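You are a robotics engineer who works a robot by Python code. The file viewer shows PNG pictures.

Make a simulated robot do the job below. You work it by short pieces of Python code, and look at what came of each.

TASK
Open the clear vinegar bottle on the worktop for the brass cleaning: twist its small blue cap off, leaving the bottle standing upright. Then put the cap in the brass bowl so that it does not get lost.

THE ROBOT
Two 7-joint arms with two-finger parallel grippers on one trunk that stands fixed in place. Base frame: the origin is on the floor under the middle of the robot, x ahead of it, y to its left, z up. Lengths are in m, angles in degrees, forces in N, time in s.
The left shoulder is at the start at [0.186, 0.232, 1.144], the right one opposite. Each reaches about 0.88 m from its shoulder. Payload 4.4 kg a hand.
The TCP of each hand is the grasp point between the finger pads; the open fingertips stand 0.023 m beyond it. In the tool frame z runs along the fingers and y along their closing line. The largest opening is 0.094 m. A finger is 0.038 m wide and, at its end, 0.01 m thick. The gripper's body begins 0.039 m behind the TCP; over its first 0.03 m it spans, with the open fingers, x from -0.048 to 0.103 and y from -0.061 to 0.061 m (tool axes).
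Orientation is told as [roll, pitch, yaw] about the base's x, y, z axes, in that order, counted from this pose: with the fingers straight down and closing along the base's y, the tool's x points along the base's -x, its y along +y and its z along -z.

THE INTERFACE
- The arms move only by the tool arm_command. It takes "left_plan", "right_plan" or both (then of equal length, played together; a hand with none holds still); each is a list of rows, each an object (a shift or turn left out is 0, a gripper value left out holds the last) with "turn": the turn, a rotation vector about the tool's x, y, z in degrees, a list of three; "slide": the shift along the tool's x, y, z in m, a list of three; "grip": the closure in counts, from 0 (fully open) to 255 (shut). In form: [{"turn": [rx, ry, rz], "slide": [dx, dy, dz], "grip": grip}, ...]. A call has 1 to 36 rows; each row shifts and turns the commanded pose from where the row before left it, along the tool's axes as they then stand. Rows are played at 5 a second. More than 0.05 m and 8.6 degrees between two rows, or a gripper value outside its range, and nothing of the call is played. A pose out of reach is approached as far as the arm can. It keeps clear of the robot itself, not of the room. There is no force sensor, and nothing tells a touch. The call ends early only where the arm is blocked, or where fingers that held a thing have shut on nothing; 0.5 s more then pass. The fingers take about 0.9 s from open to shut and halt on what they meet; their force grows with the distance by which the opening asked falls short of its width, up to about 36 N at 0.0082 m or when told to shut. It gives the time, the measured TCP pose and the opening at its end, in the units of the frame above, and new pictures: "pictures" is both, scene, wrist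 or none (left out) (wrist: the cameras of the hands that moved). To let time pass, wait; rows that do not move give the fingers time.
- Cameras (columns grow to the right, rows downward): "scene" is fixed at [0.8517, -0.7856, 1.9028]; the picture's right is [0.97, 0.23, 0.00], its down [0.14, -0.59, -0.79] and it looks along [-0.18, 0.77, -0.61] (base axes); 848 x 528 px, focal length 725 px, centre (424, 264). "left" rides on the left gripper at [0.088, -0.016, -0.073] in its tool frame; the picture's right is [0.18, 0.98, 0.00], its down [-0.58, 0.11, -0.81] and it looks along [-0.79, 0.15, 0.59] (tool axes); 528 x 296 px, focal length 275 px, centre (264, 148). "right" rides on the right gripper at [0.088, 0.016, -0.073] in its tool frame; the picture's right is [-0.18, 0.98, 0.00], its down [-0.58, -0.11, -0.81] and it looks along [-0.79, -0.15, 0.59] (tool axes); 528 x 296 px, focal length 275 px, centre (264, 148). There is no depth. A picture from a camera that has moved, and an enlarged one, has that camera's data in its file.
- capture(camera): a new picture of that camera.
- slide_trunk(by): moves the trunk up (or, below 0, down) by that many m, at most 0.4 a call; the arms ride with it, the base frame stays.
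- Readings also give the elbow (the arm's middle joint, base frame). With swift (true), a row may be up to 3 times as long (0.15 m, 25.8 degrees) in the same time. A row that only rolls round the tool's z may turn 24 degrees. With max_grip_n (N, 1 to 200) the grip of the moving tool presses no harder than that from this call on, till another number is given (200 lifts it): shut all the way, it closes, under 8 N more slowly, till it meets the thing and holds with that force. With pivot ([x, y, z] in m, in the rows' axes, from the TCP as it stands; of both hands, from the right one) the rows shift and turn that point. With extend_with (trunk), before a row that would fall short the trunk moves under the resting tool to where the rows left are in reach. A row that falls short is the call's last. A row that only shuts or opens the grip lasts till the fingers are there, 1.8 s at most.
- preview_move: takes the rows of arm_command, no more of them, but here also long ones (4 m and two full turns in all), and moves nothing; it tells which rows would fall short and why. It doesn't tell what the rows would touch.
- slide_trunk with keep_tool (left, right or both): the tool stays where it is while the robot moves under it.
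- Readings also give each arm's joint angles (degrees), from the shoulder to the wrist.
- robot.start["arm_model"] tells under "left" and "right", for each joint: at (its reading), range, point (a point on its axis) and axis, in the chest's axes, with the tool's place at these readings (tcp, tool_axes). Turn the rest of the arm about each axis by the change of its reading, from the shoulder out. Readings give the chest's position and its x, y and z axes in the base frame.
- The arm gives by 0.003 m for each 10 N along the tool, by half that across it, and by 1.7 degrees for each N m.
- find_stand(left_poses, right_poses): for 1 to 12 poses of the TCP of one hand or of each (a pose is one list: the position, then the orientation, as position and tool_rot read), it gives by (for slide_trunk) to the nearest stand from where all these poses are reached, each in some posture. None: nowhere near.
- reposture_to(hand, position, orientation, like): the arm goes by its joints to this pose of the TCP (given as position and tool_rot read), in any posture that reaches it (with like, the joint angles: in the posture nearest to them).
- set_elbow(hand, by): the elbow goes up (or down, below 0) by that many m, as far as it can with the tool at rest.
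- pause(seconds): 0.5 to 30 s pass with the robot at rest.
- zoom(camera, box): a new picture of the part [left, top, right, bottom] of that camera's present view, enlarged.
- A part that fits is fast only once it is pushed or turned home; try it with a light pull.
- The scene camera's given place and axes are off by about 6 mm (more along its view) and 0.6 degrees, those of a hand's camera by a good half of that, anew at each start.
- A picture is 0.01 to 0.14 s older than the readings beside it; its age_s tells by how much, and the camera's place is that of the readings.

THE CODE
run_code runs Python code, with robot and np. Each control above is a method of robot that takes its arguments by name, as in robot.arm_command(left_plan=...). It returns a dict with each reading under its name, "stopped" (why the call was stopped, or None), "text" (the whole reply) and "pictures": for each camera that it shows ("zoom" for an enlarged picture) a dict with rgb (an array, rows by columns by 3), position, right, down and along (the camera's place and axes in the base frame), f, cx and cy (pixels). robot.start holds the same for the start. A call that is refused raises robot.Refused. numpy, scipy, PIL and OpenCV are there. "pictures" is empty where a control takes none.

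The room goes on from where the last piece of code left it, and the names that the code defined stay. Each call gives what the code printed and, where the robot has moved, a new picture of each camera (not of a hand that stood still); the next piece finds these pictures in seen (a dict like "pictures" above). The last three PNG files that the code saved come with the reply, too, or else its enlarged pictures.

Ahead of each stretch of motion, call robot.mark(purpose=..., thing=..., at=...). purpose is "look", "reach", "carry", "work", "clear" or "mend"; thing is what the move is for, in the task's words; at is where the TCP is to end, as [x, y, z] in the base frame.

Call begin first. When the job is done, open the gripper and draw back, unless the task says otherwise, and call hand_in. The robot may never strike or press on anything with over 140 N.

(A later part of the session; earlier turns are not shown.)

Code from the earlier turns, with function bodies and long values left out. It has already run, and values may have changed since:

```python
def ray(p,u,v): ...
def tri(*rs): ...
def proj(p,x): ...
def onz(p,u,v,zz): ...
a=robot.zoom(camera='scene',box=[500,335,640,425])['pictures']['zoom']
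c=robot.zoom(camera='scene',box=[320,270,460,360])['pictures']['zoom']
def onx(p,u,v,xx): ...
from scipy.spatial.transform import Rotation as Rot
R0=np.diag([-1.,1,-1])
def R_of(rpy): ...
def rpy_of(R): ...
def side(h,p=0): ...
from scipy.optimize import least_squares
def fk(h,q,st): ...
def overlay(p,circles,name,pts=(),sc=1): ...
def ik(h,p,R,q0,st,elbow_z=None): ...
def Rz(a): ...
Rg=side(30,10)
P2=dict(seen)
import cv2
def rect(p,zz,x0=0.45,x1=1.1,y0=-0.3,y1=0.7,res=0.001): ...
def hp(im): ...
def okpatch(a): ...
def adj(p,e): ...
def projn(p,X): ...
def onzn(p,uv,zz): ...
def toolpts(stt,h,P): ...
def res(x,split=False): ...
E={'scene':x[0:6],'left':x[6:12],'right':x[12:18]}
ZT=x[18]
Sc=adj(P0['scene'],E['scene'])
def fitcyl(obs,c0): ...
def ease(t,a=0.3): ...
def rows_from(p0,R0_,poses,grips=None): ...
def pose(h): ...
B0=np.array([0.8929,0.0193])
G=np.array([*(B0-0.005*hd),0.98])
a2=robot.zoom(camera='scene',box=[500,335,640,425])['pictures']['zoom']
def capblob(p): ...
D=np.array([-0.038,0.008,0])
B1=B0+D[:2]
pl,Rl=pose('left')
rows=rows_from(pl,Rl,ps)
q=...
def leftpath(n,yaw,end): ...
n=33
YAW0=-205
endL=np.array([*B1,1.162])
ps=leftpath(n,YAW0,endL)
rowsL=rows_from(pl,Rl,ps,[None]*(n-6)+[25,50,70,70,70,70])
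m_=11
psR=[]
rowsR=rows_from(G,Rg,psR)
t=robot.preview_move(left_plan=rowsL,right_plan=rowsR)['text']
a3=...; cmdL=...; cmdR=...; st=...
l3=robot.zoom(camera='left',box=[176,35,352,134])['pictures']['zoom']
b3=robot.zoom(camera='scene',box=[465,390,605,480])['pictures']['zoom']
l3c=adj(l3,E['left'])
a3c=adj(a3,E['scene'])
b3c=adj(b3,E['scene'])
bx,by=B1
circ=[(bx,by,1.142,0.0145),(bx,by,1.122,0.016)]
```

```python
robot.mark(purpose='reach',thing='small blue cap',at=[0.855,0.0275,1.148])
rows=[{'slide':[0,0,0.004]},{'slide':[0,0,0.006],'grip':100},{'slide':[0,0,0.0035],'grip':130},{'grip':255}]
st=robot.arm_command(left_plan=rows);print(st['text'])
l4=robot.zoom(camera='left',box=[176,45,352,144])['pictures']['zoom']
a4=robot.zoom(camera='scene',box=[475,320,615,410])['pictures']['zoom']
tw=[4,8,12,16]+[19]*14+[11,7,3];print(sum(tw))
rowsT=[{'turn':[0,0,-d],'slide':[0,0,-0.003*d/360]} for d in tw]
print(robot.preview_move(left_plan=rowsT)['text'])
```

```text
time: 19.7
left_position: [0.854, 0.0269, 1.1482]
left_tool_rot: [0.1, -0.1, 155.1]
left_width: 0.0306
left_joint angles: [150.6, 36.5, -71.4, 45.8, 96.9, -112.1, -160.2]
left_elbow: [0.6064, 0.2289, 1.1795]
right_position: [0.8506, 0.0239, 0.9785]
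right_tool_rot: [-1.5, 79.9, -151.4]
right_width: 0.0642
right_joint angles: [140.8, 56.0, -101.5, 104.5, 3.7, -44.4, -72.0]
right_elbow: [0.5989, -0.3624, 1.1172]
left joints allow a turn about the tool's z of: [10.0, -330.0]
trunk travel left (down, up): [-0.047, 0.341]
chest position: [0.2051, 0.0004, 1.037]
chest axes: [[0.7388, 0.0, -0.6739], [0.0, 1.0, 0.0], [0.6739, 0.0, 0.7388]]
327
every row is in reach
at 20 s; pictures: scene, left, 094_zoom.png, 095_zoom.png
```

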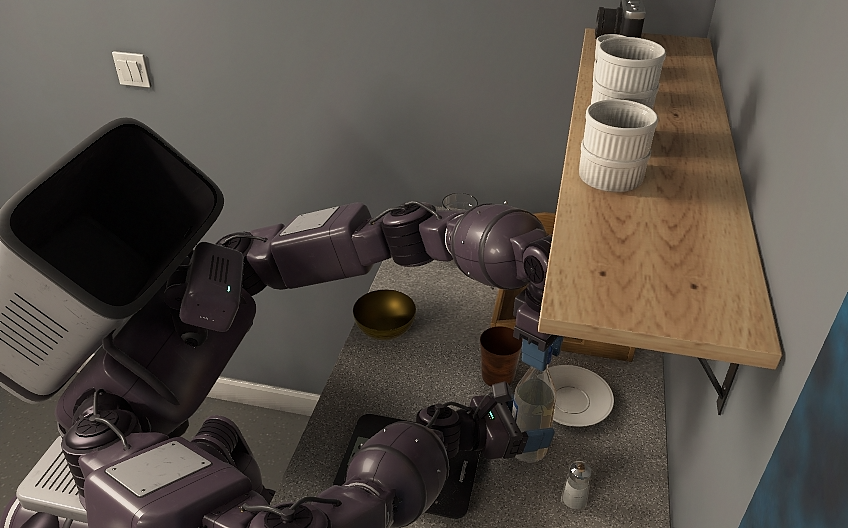

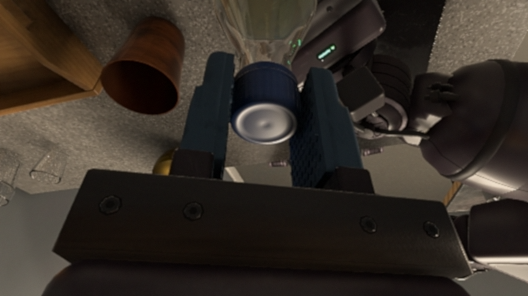

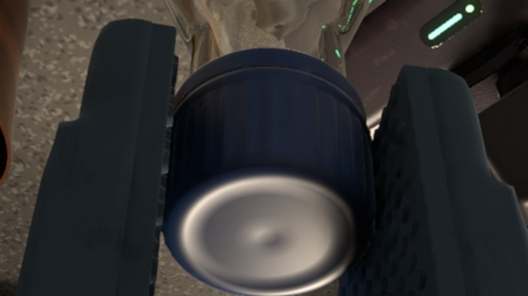

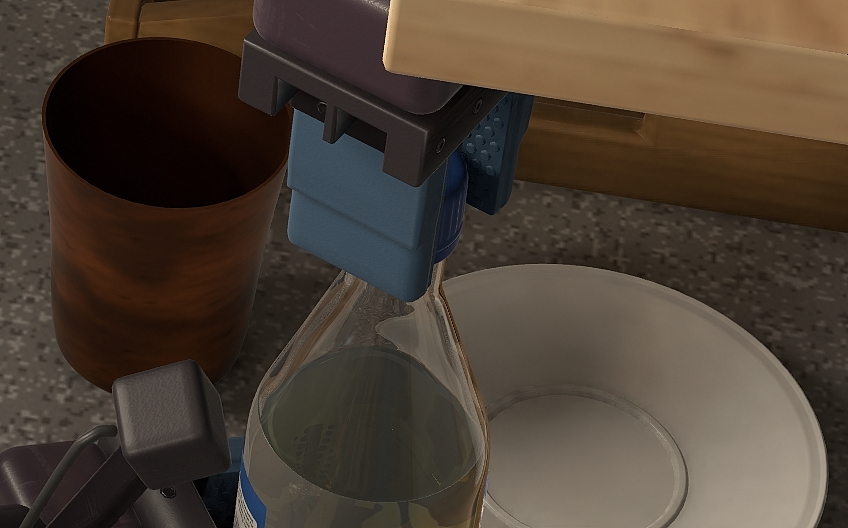

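```python
P4=dict(seen)
robot.mark(purpose='work',thing='small blue cap',at=[0.855,0.0275,1.151])
st=robot.arm_command(left_plan=rowsT);print(st['text'])
l5=robot.zoom(camera='left',box=[176,35,352,134])['pictures']['zoom']
a5=robot.zoom(camera='scene',box=[475,320,615,410])['pictures']['zoom']
r5=robot.zoom(camera='right',box=[0,0,528,296])['pictures']['zoom']
```

```text
time: 24.3
left_position: [0.8541, 0.0278, 1.1527]
left_tool_rot: [0.0, -0.1, 122.2]
left_width: 0.0306
left_joint angles: [156.7, 37.6, -87.4, 45.7, 110.1, -106.3, 165.4]
left_elbow: [0.5928, 0.2305, 1.2057]
right_position: [0.8506, 0.0242, 0.9785]
right_tool_rot: [-0.8, 80.0, -150.8]
right_width: 0.0642
right_joint angles: [141.0, 55.9, -101.6, 104.6, 3.9, -45.0, -72.2]
right_elbow: [0.5989, -0.3624, 1.1172]
left joints allow a turn about the tool's z of: [340.0, -10.0]
trunk travel left (down, up): [-0.047, 0.341]
chest position: [0.2055, 0.0004, 1.0365]
chest axes: [[0.7376, 0.0, -0.6752], [0.0, 1.0, 0.0], [0.6752, 0.0, 0.7376]]
at 24 s; pictures: scene, left, 099_zoom.png, 100_zoom.png, 101_zoom.png
```

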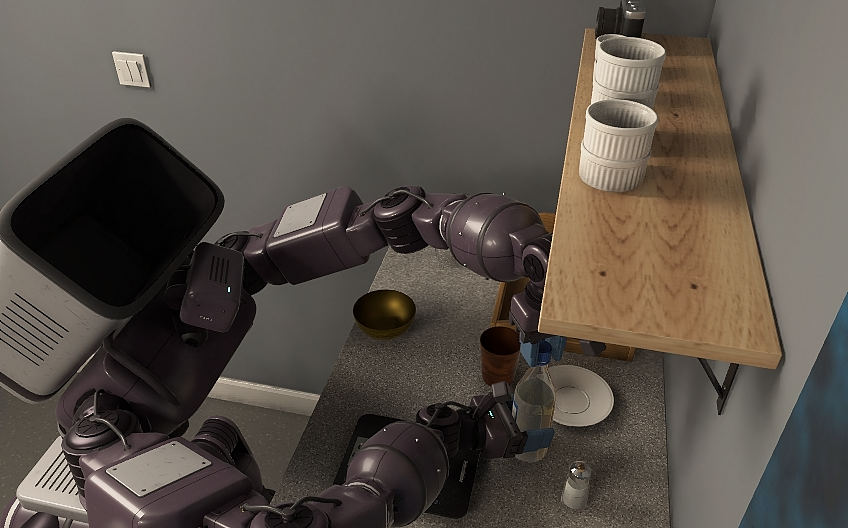

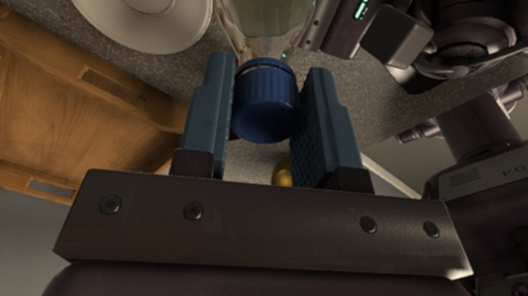

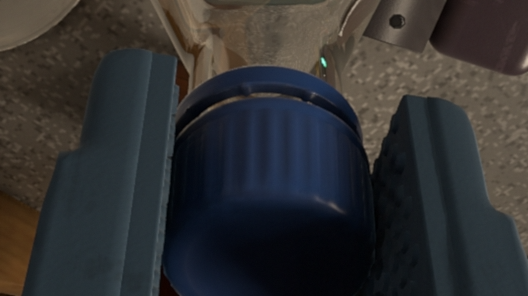

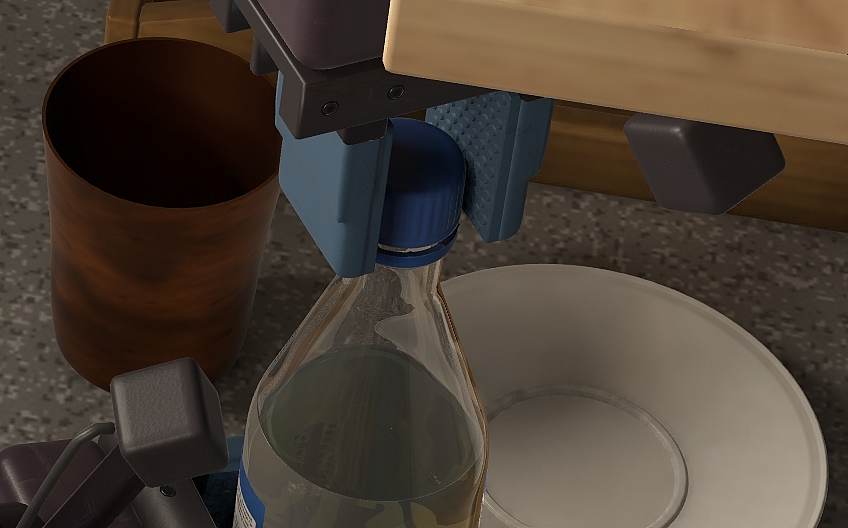

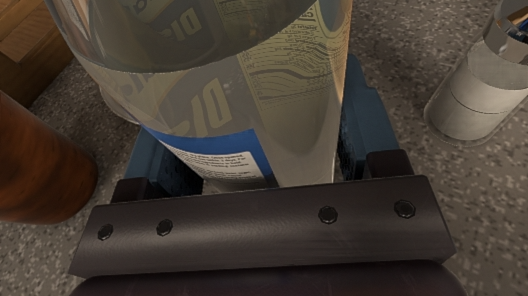

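```python
robot.mark(purpose='work',thing='small blue cap',at=[0.855,0.0275,1.156])
st=robot.arm_command(left_plan=[{'slide':[0,0,-0.002]},{'slide':[0,0,-0.002]}]);print(st['text'])
l6=robot.zoom(camera='left',box=[176,35,352,134])['pictures']['zoom']
a6=robot.zoom(camera='scene',box=[475,320,615,410])['pictures']['zoom']
```

```text
time: 24.9
left_position: [0.8543, 0.0265, 1.1549]
left_tool_rot: [0.0, -0.1, 122.0]
left_width: 0.0306
left_joint angles: [156.8, 37.2, -87.3, 44.8, 110.0, -106.8, 164.8]
left_elbow: [0.5935, 0.229, 1.2093]
right_position: [0.8514, 0.0248, 0.9792]
right_tool_rot: [-0.3, 79.9, -150.5]
right_width: 0.0642
right_joint angles: [141.1, 55.9, -101.6, 104.5, 4.2, -44.9, -72.3]
right_elbow: [0.601, -0.3644, 1.1211]
left joints allow a turn about the tool's z of: [330.0, -10.0]
trunk travel left (down, up): [-0.047, 0.341]
chest position: [0.2055, 0.0004, 1.0366]
chest axes: [[0.7378, 0.0, -0.6751], [0.0, 1.0, 0.0], [0.6751, 0.0, 0.7378]]
at 25 s; pictures: scene, left, 104_zoom.png, 105_zoom.png
```

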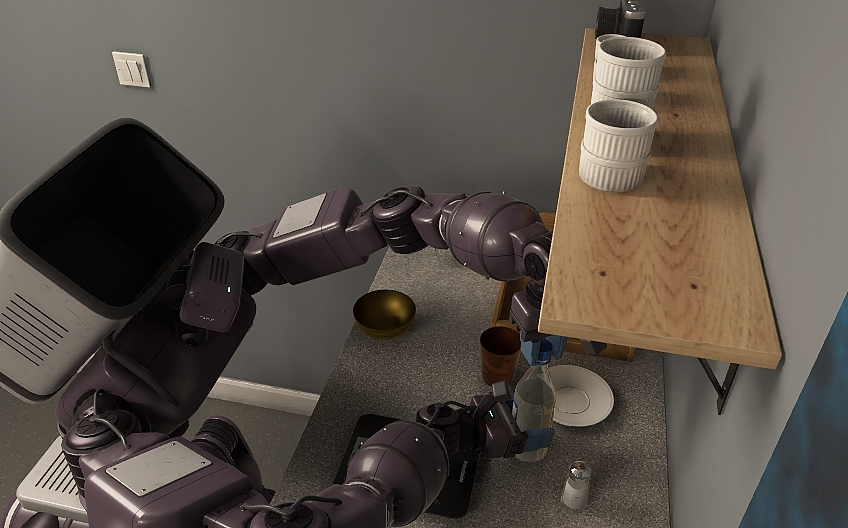

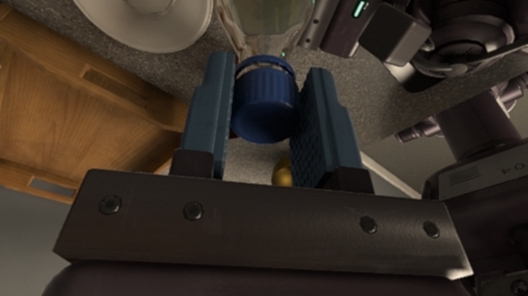

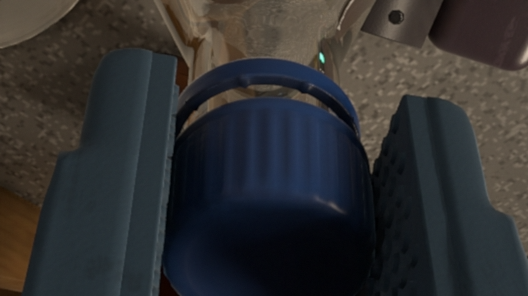

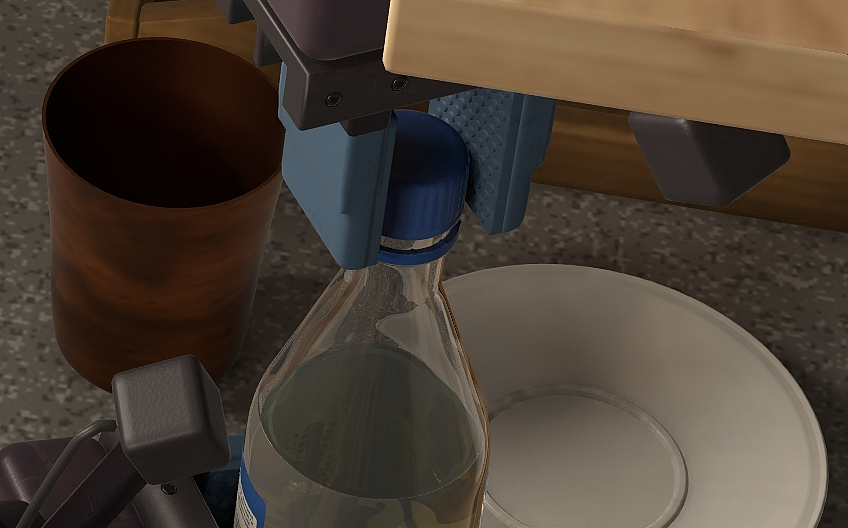

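```python
robot.mark(purpose='work',thing='small blue cap',at=[0.855,0.0275,1.171])
st=robot.arm_command(left_plan=[{'slide':[0,0,-0.002]},{'slide':[0,0,-0.003]}]);print(st['text'])
l7=robot.zoom(camera='left',box=[176,25,352,124])['pictures']['zoom']
a7=robot.zoom(camera='scene',box=[475,320,615,410])['pictures']['zoom']
b7=robot.zoom(camera='scene',box=[465,390,605,480])['pictures']['zoom']
```

```text
time: 25.6
left_position: [0.8544, 0.0274, 1.1611]
left_tool_rot: [0.0, -0.1, 122.0]
left_width: 0.0306
left_joint angles: [157.2, 36.7, -87.2, 43.4, 109.9, -107.4, 164.2]
left_elbow: [0.5899, 0.224, 1.2092]
right_position: [0.8514, 0.025, 0.9791]
right_tool_rot: [-0.3, 80.0, -150.5]
right_width: 0.0642
right_joint angles: [141.2, 55.8, -101.7, 104.5, 4.3, -44.9, -72.3]
right_elbow: [0.601, -0.3644, 1.1211]
left joints allow a turn about the tool's z of: [330.0, -10.0]
trunk travel left (down, up): [-0.047, 0.341]
chest position: [0.2054, 0.0004, 1.0366]
chest axes: [[0.7378, 0.0, -0.675], [0.0, 1.0, 0.0], [0.675, 0.0, 0.7378]]
at 26 s; pictures: scene, left, 108_zoom.png, 109_zoom.png, 110_zoom.png
```

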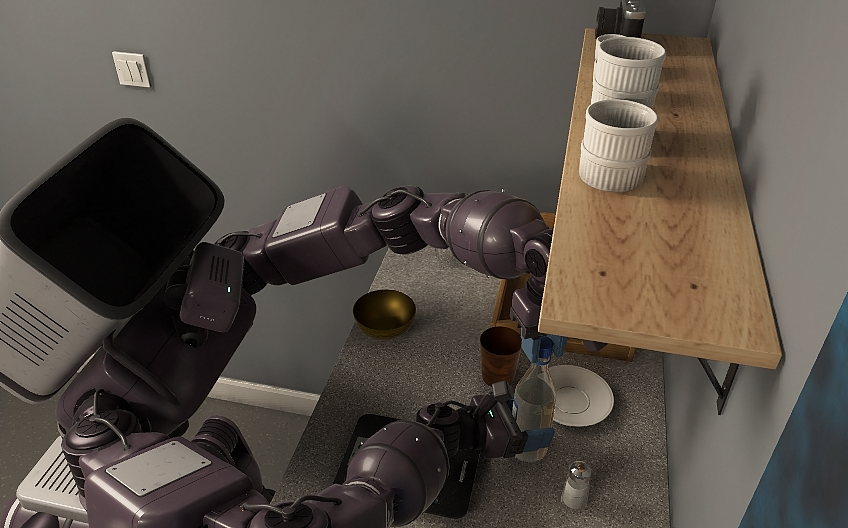

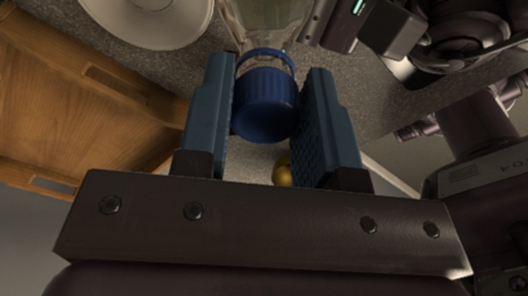

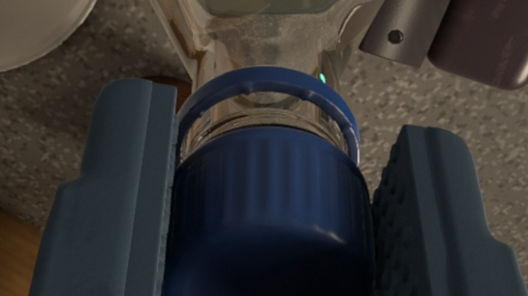

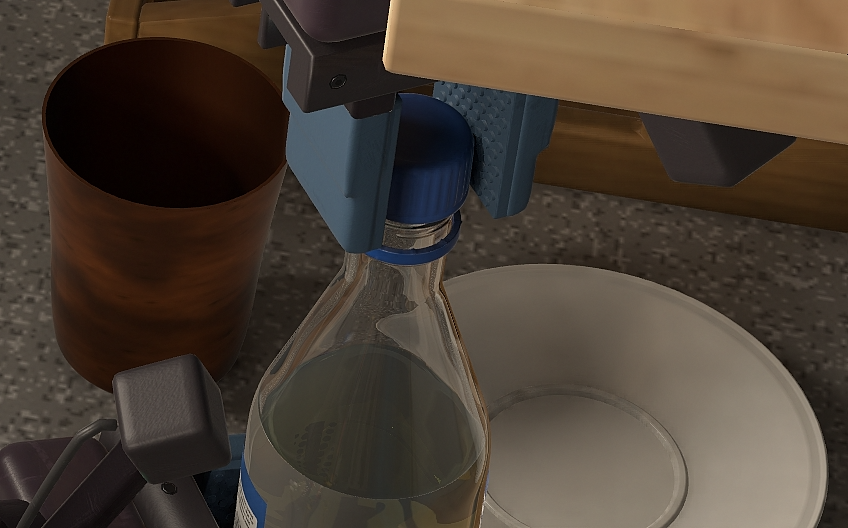

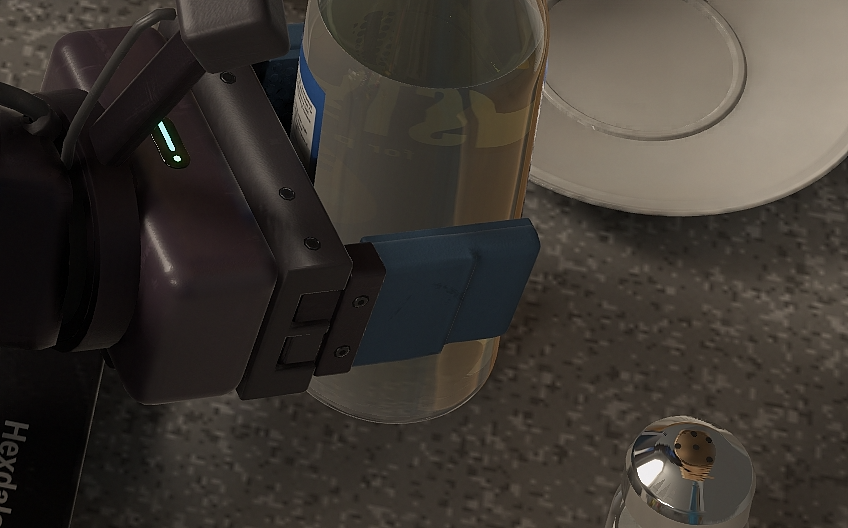

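```python
cc=adj(c,E['scene']);L2c=adj(P2['left'],E['left'])
obs=[(cc,u,v) for u,v in [(205.5,240),(577,228),(395,113.5),(385,354),(250,157),(530,155),(260,323),(520,318)]]+[(L2c,u/3,v/3) for u,v in [(786,55),(912,193),(1080,20),(820,155),(1020,150)]]
def f(c_): return [np.linalg.norm(onzn(p,np.array([[u,v]]),c_[2])[0,:2]-c_[:2])-c_[3] for p,u,v in obs]
r=least_squares(f,[.536,.26,.959,.063]);BW=r.x;print(BW.round(4),(r.fun*1000).round(1))
bx,by,bz,br=BW
circ=[(bx,by,bz,br)]+[(bx,by,ZT+h_,br*np.sqrt(1-(1-h_/(bz-ZT))**2)) for h_ in (0.003,0.008,0.015,0.025)]
overlay(cc,circ,'o1.png',sc=2);overlay(L2c,circ,'o2.png',sc=2)
print('left wall',onz(Sc,260,404,0))
pl=cmdL[0]+np.array([0,0,-0.0135+0.003*327/360+0.009]);yaw1=YAW0+327;Rl=Rz(yaw1)@R0;print(pl,yaw1)
def bez(P,t):
    P=[np.array(p,float) for p in P]
    while len(P)>1: P=[(1-t)*a_+t*b_ for a_,b_ in zip(P[:-1],P[1:])]
    return P[0]
def carry(end,yaw2,n=19):
    top=pl+[0,0,0.0105]
    out=[(pl+[0,0,0.004],Rl),(pl+[0,0,0.0085],Rl),(top,Rl)]
    d=end-top
    P=[top,top+[d[0]*0.55,d[1]*0.55,0],end+[0,0,0.15],end]
    for i in range(1,n+1):
        u=ease(i/n,0.35);out.append((bez(P,u),Rz(yaw1+(yaw2-yaw1)*ease(i/(n-3),0.2))@R0))
    return out
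ps=carry(np.array([bx,by,0.955]),70)
rows=rows_from(pl,Rl,ps);print(max(np.linalg.norm(r['slide']) for r in rows));print(robot.preview_move(left_plan=rows)['text'])
q=np.array(st['left_joint angles'])
for i,(p,R) in enumerate(ps):
    q,e1,e2_,pts=ik('left',p,R,q,st)
    if i%2==1: print(p.round(3),q.round(0),round(e1,4),round(e2_,1),pts[3].round(3))
```

```text
[0.5379 0.2588 0.9633 0.062 ] [-0.2  1.6  0.6 -0.4  0.8 -0.2 -0.2  0.9 -0.3 -1.2 -0.3  0.3 -1.3]
left wall [-0.071   0.7482  0.    ]
[0.8549   0.0273   1.160225] 122
0.04461523256074814
every row is in reach
[0.855 0.027 1.169] [ 158.   36.  -87.   41.  110. -108.  163.] 0.0 0.0 [0.59  0.218 1.213]
[0.852 0.03  1.171] [ 158.   37.  -87.   43.  110. -108.  163.] 0.0 0.0 [0.59  0.224 1.215]
[0.827 0.048 1.17 ] [ 158.   44.  -86.   56.  111. -107.  164.] 0.0 0.0 [0.586 0.27  1.219]
[0.778 0.084 1.166] [ 157.   55.  -84.   74.  113. -106.  164.] 0.0 0.0 [0.57  0.339 1.219]
[0.711 0.133 1.153] [ 157.   67.  -81.   94.  116. -105.  164.] 0.0 0.0 [0.538 0.415 1.211]
[0.645 0.18  1.127] [ 155.   79.  -79.  110.  119. -103.  160.] 0.0 0.0 [0.496 0.479 1.194]
[0.593 0.218 1.09 ] [ 153.   89.  -78.  124.  120. -101.  154.] 0.0 0.0 [0.452 0.526 1.173]
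[0.557 0.245 1.042] [149.  98. -79. 134. 117. -96. 146.] 0.0 0.0 [0.413 0.556 1.153]
[0.542 0.256 0.996] [145. 101. -82. 139. 112. -91. 140.] 0.0 0.0 [0.393 0.569 1.14 ]
[0.538 0.259 0.966] [142. 102. -84. 142. 108. -87. 140.] 0.0 0.0 [0.39  0.572 1.134]
[0.538 0.259 0.955] [140. 102. -85. 142. 106. -86. 140.] 0.0 0.0 [0.39  0.573 1.132]
at 26 s; pictures: scene, o1.png, o2.png
```

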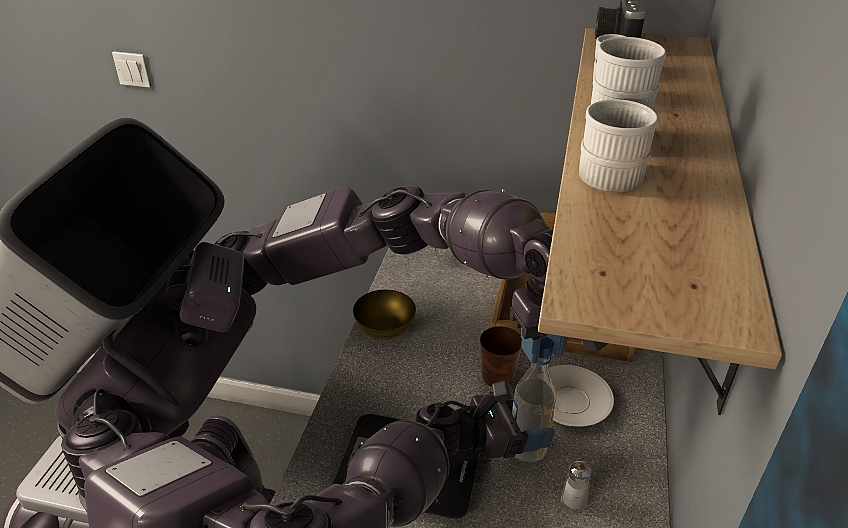

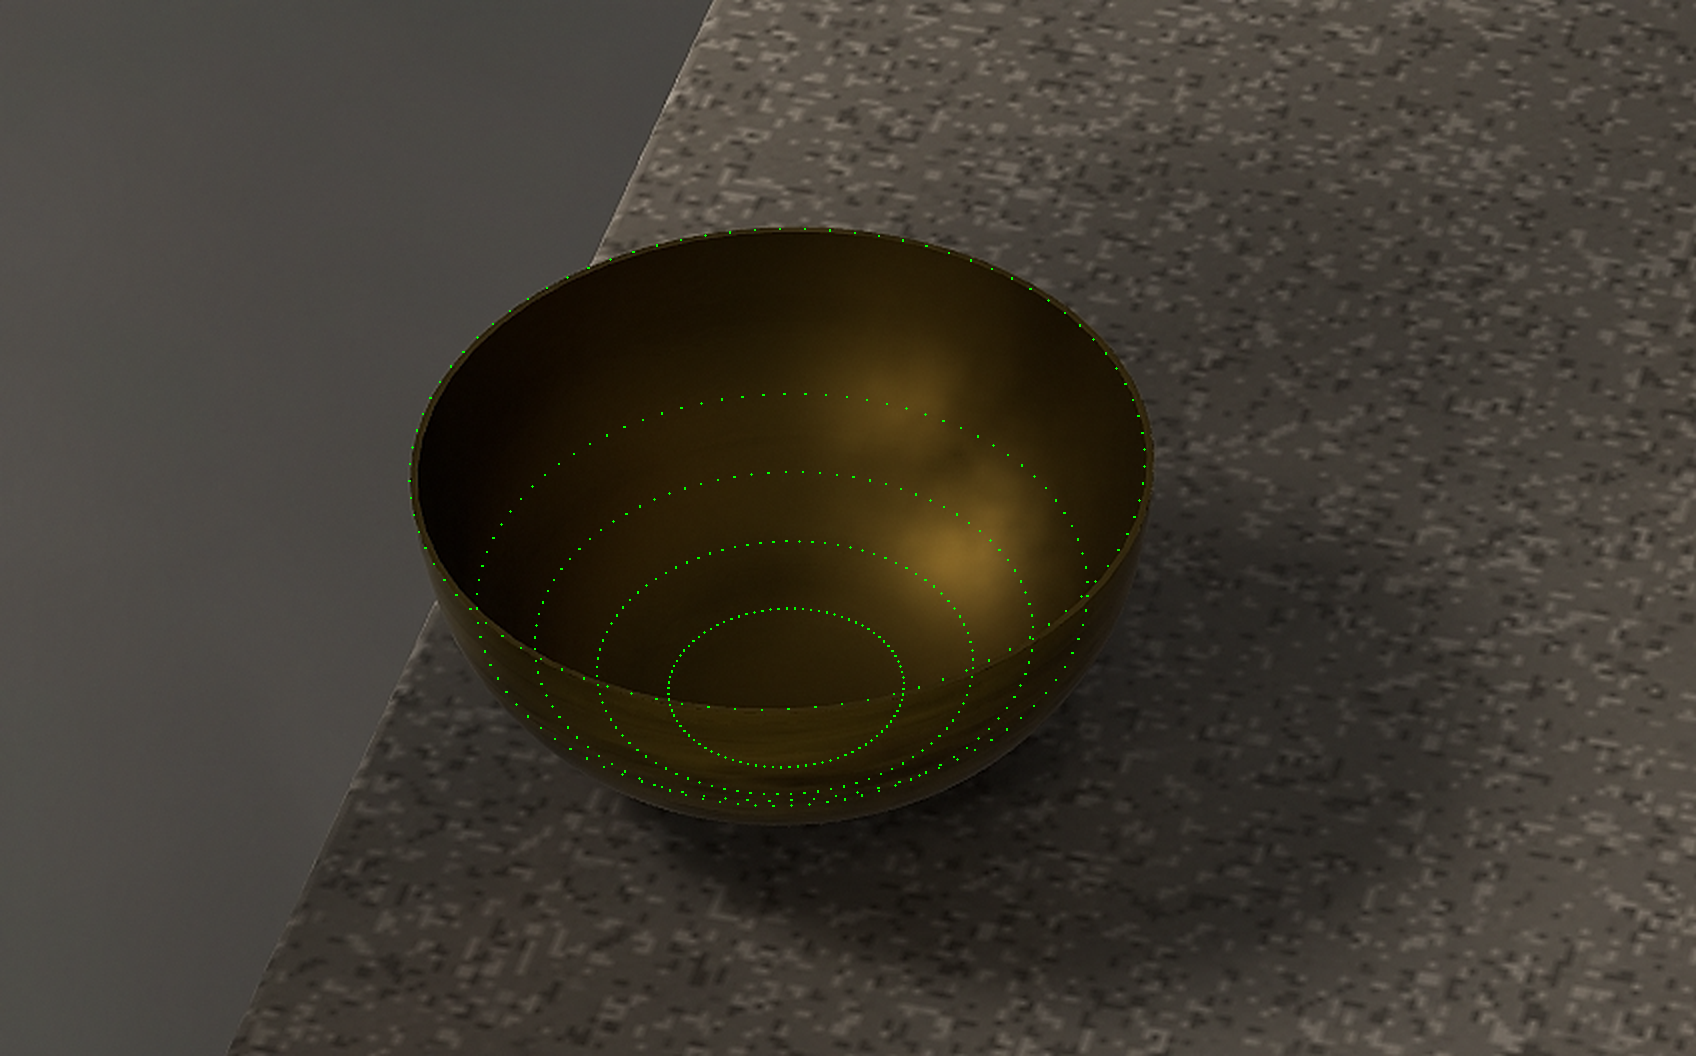

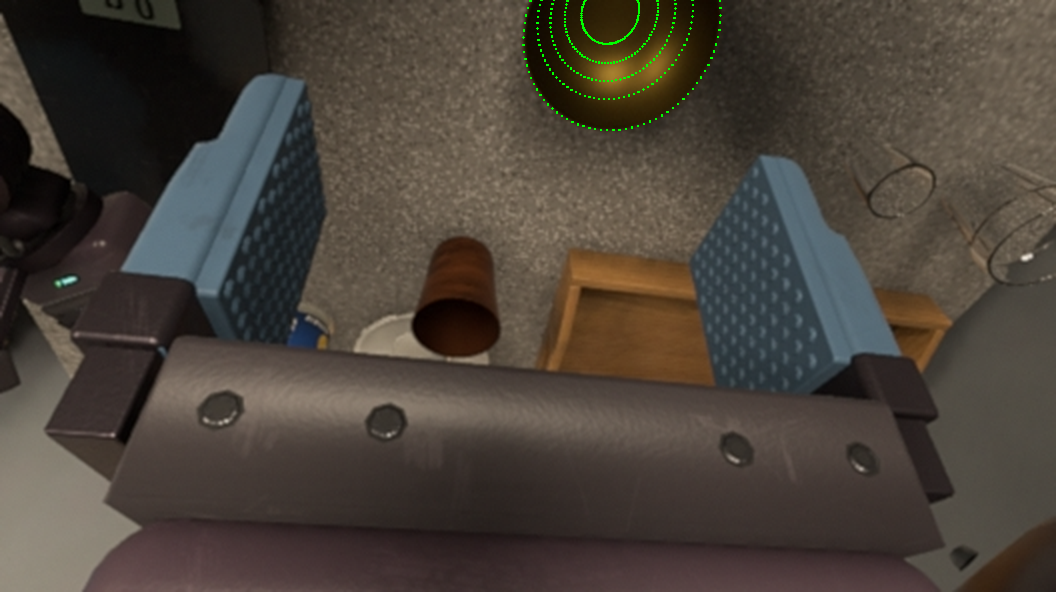

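```python
endB=np.array([BW[0],BW[1],0.949])
ps=carry(endB,70,n=21)
rows=rows_from(pl,Rl,ps)
t=robot.preview_move(left_plan=rows)['text'];print(t)
if 'short' not in t:
    robot.mark(purpose='carry',thing='small blue cap',at=[float(v) for v in endB])
    st=robot.arm_command(left_plan=rows);print(st['text']);cmdL=ps[-1]
    c8=robot.zoom(camera='scene',box=[300,240,480,355])['pictures']['zoom']
    a8=robot.zoom(camera='scene',box=[440,335,660,475])['pictures']['zoom']
```

```text
every row is in reach
time: 30.7
left_position: [0.5381, 0.2584, 0.9515]
left_tool_rot: [-0.1, -0.1, 70.2]
left_width: 0.0306
left_joint angles: [141.2, 102.3, -86.7, 142.6, 105.6, -85.2, 140.0]
left_elbow: [0.3903, 0.571, 1.1341]
right_position: [0.8515, 0.0249, 0.9787]
right_tool_rot: [0.5, 79.7, -149.6]
right_width: 0.0642
right_joint angles: [141.1, 55.8, -101.8, 104.4, 4.3, -44.9, -72.5]
right_elbow: [0.6001, -0.3622, 1.1212]
left joints allow a turn about the tool's z of: [310.0, -30.0]
trunk travel left (down, up): [-0.047, 0.341]
chest position: [0.2052, 0.0004, 1.037]
chest axes: [[0.7387, 0.0, -0.674], [0.0, 1.0, 0.0], [0.674, 0.0, 0.7387]]
at 31 s; pictures: scene, left, 116_zoom.png, 117_zoom.png
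```

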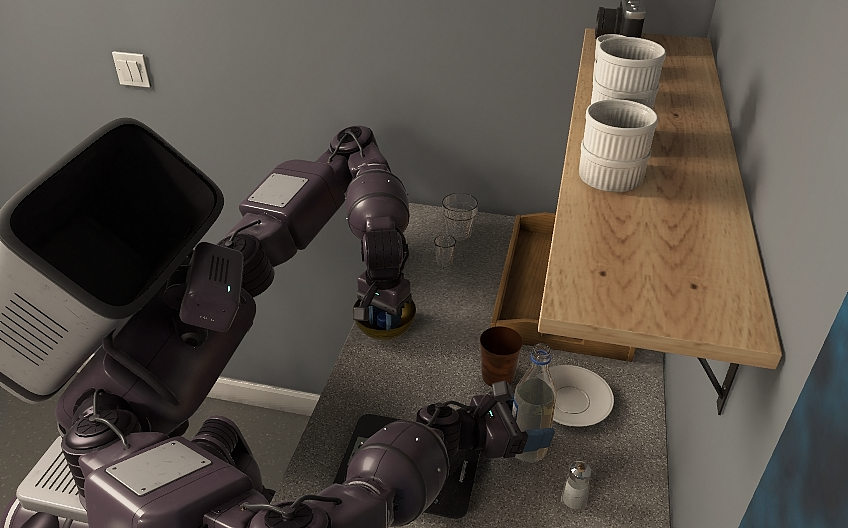

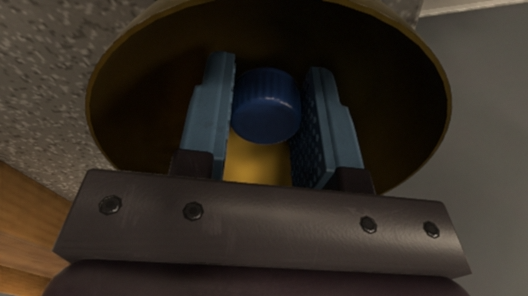

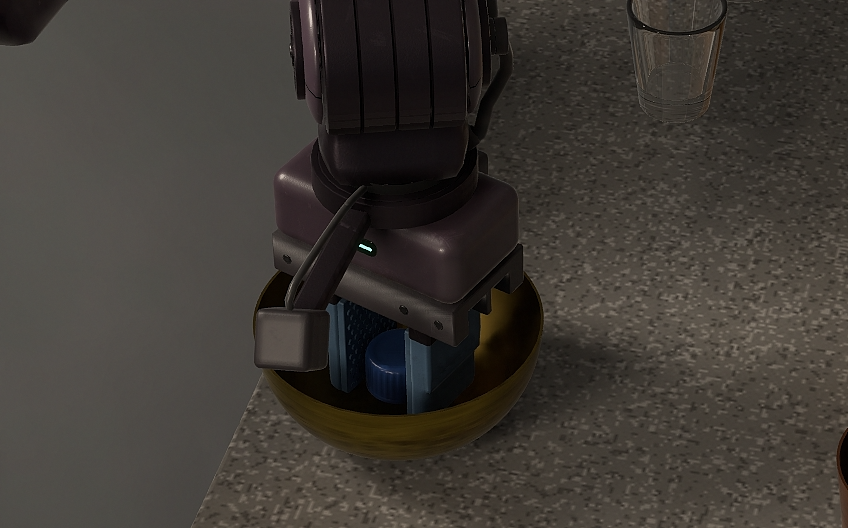

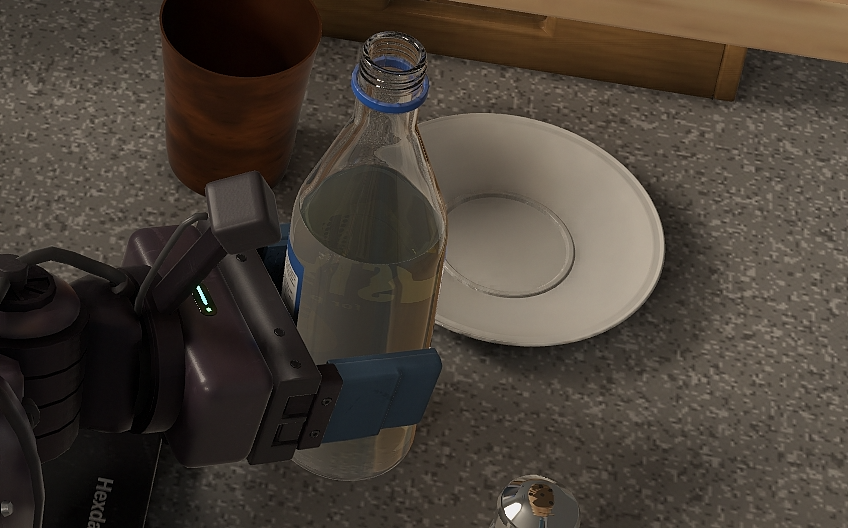

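```python
n=9
pL,RL=cmdL;pR,RR=cmdR
endL2=pL+[0,0,0.14];endR2=pR-RR[:,2]*0.125+[0,0,0.02]
psL=[(pL+(endL2-pL)*ease(i/n,0.45),RL) for i in range(1,n+1)]
psR=[(pR+(endR2-pR)*ease(i/n,0.45),RR) for i in range(1,n+1)]
rowsL=[{'slide':[0,0,0.003]},{'grip':145},{}]+rows_from(pL,RL,psL,[None]*5+[60,0,0,0])
rowsR=[{'slide':[float(v) for v in RR.T@np.array([0,0,-0.001])]},{'grip':0},{}]+rows_from(pR,RR,psR)
t=robot.preview_move(left_plan=rowsL,right_plan=rowsR)['text'];print(t)
if 'short' not in t:
    robot.mark(purpose='clear',thing='small blue cap and vinegar bottle',at=[float(v) for v in endL2])
    st=robot.arm_command(left_plan=rowsL[:2],right_plan=rowsR[:2]);print(st['stopped'],st['left_width'],st['right_width'],st['left_position'])
    if st['right_width']>0.085 and st['left_width']>0.036:
        st=robot.arm_command(left_plan=rowsL[3:],right_plan=rowsR[3:])
    print(st['text'])
    c9=robot.zoom(camera='scene',box=[320,270,460,360])['pictures']['zoom']
    a9=robot.zoom(camera='scene',box=[470,320,682,528])['pictures']['zoom']
```

```text
every row is in reach
None 0.0404 0.0942 [0.5374, 0.2588, 0.9467]
time: 34.9
left_position: [0.5369, 0.2576, 1.0871]
left_tool_rot: [-0.1, -0.3, 70.2]
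left_width: 0.0939
left_joint angles: [152.0, 99.6, -74.0, 132.5, 123.5, -102.4, 139.9]
left_elbow: [0.394, 0.5614, 1.1584]
right_position: [0.745, -0.0363, 1.0194]
right_tool_rot: [0.7, 79.7, -149.5]
right_width: 0.0942
right_joint angles: [146.3, 70.3, -102.1, 128.5, 8.0, -54.2, -74.9]
right_elbow: [0.5478, -0.4388, 1.1519]
left joints allow a turn about the tool's z of: [310.0, -30.0]
right joints allow a turn about the tool's z of: [360.0, -120.0]
trunk travel left (down, up): [-0.047, 0.341]
chest position: [0.2045, -0.0002, 1.0382]
chest axes: [[0.7404, 0.0, -0.6722], [0.0, 1.0, 0.0], [0.6722, 0.0, 0.7404]]
at 35 s; pictures: scene, right, left, 122_zoom.png, 123_zoom.png
```

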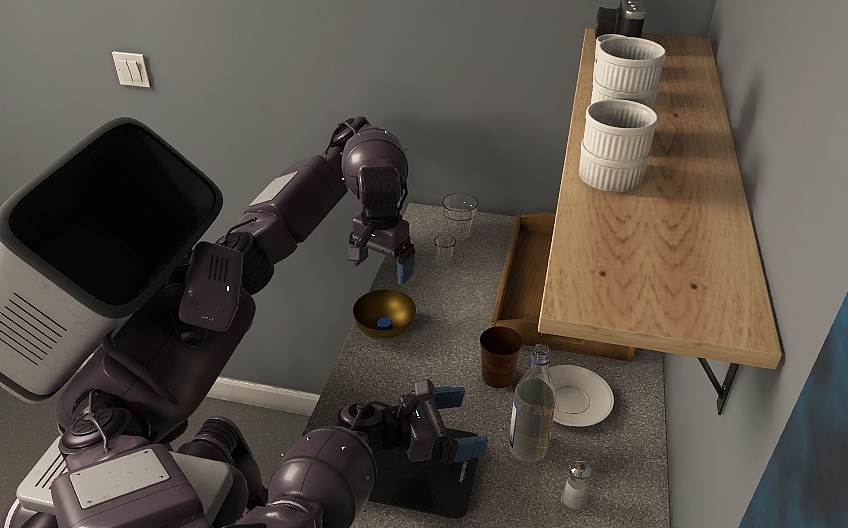

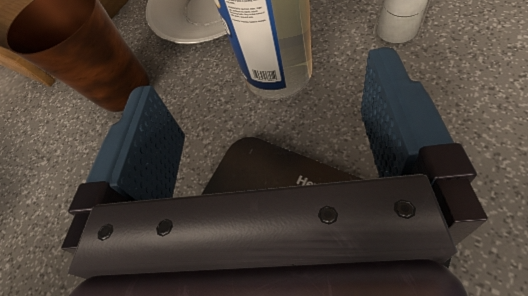

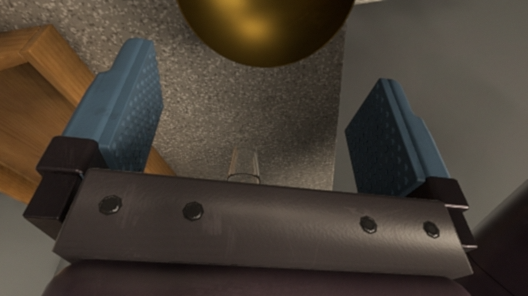

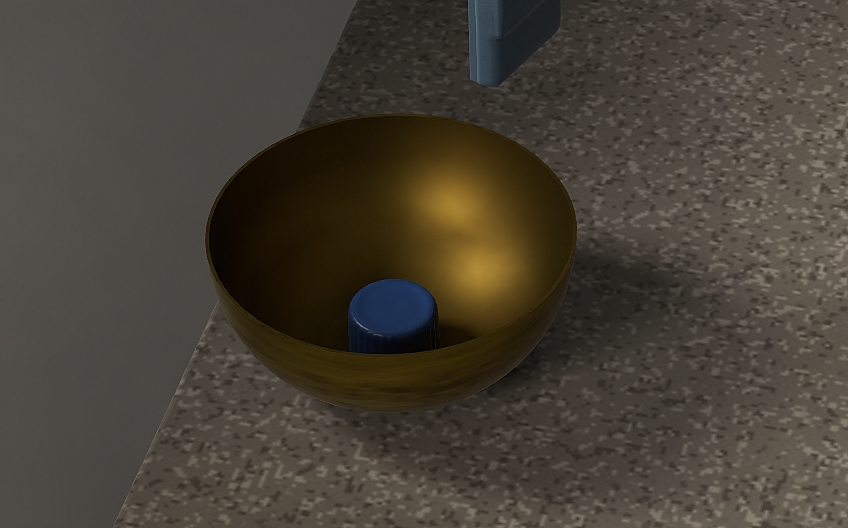

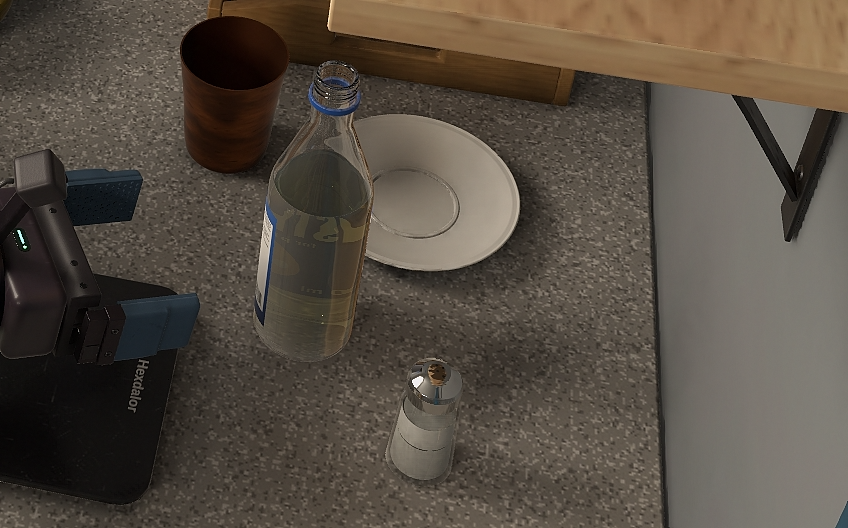

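Request:
hand_in()

```text
Handed in.
```

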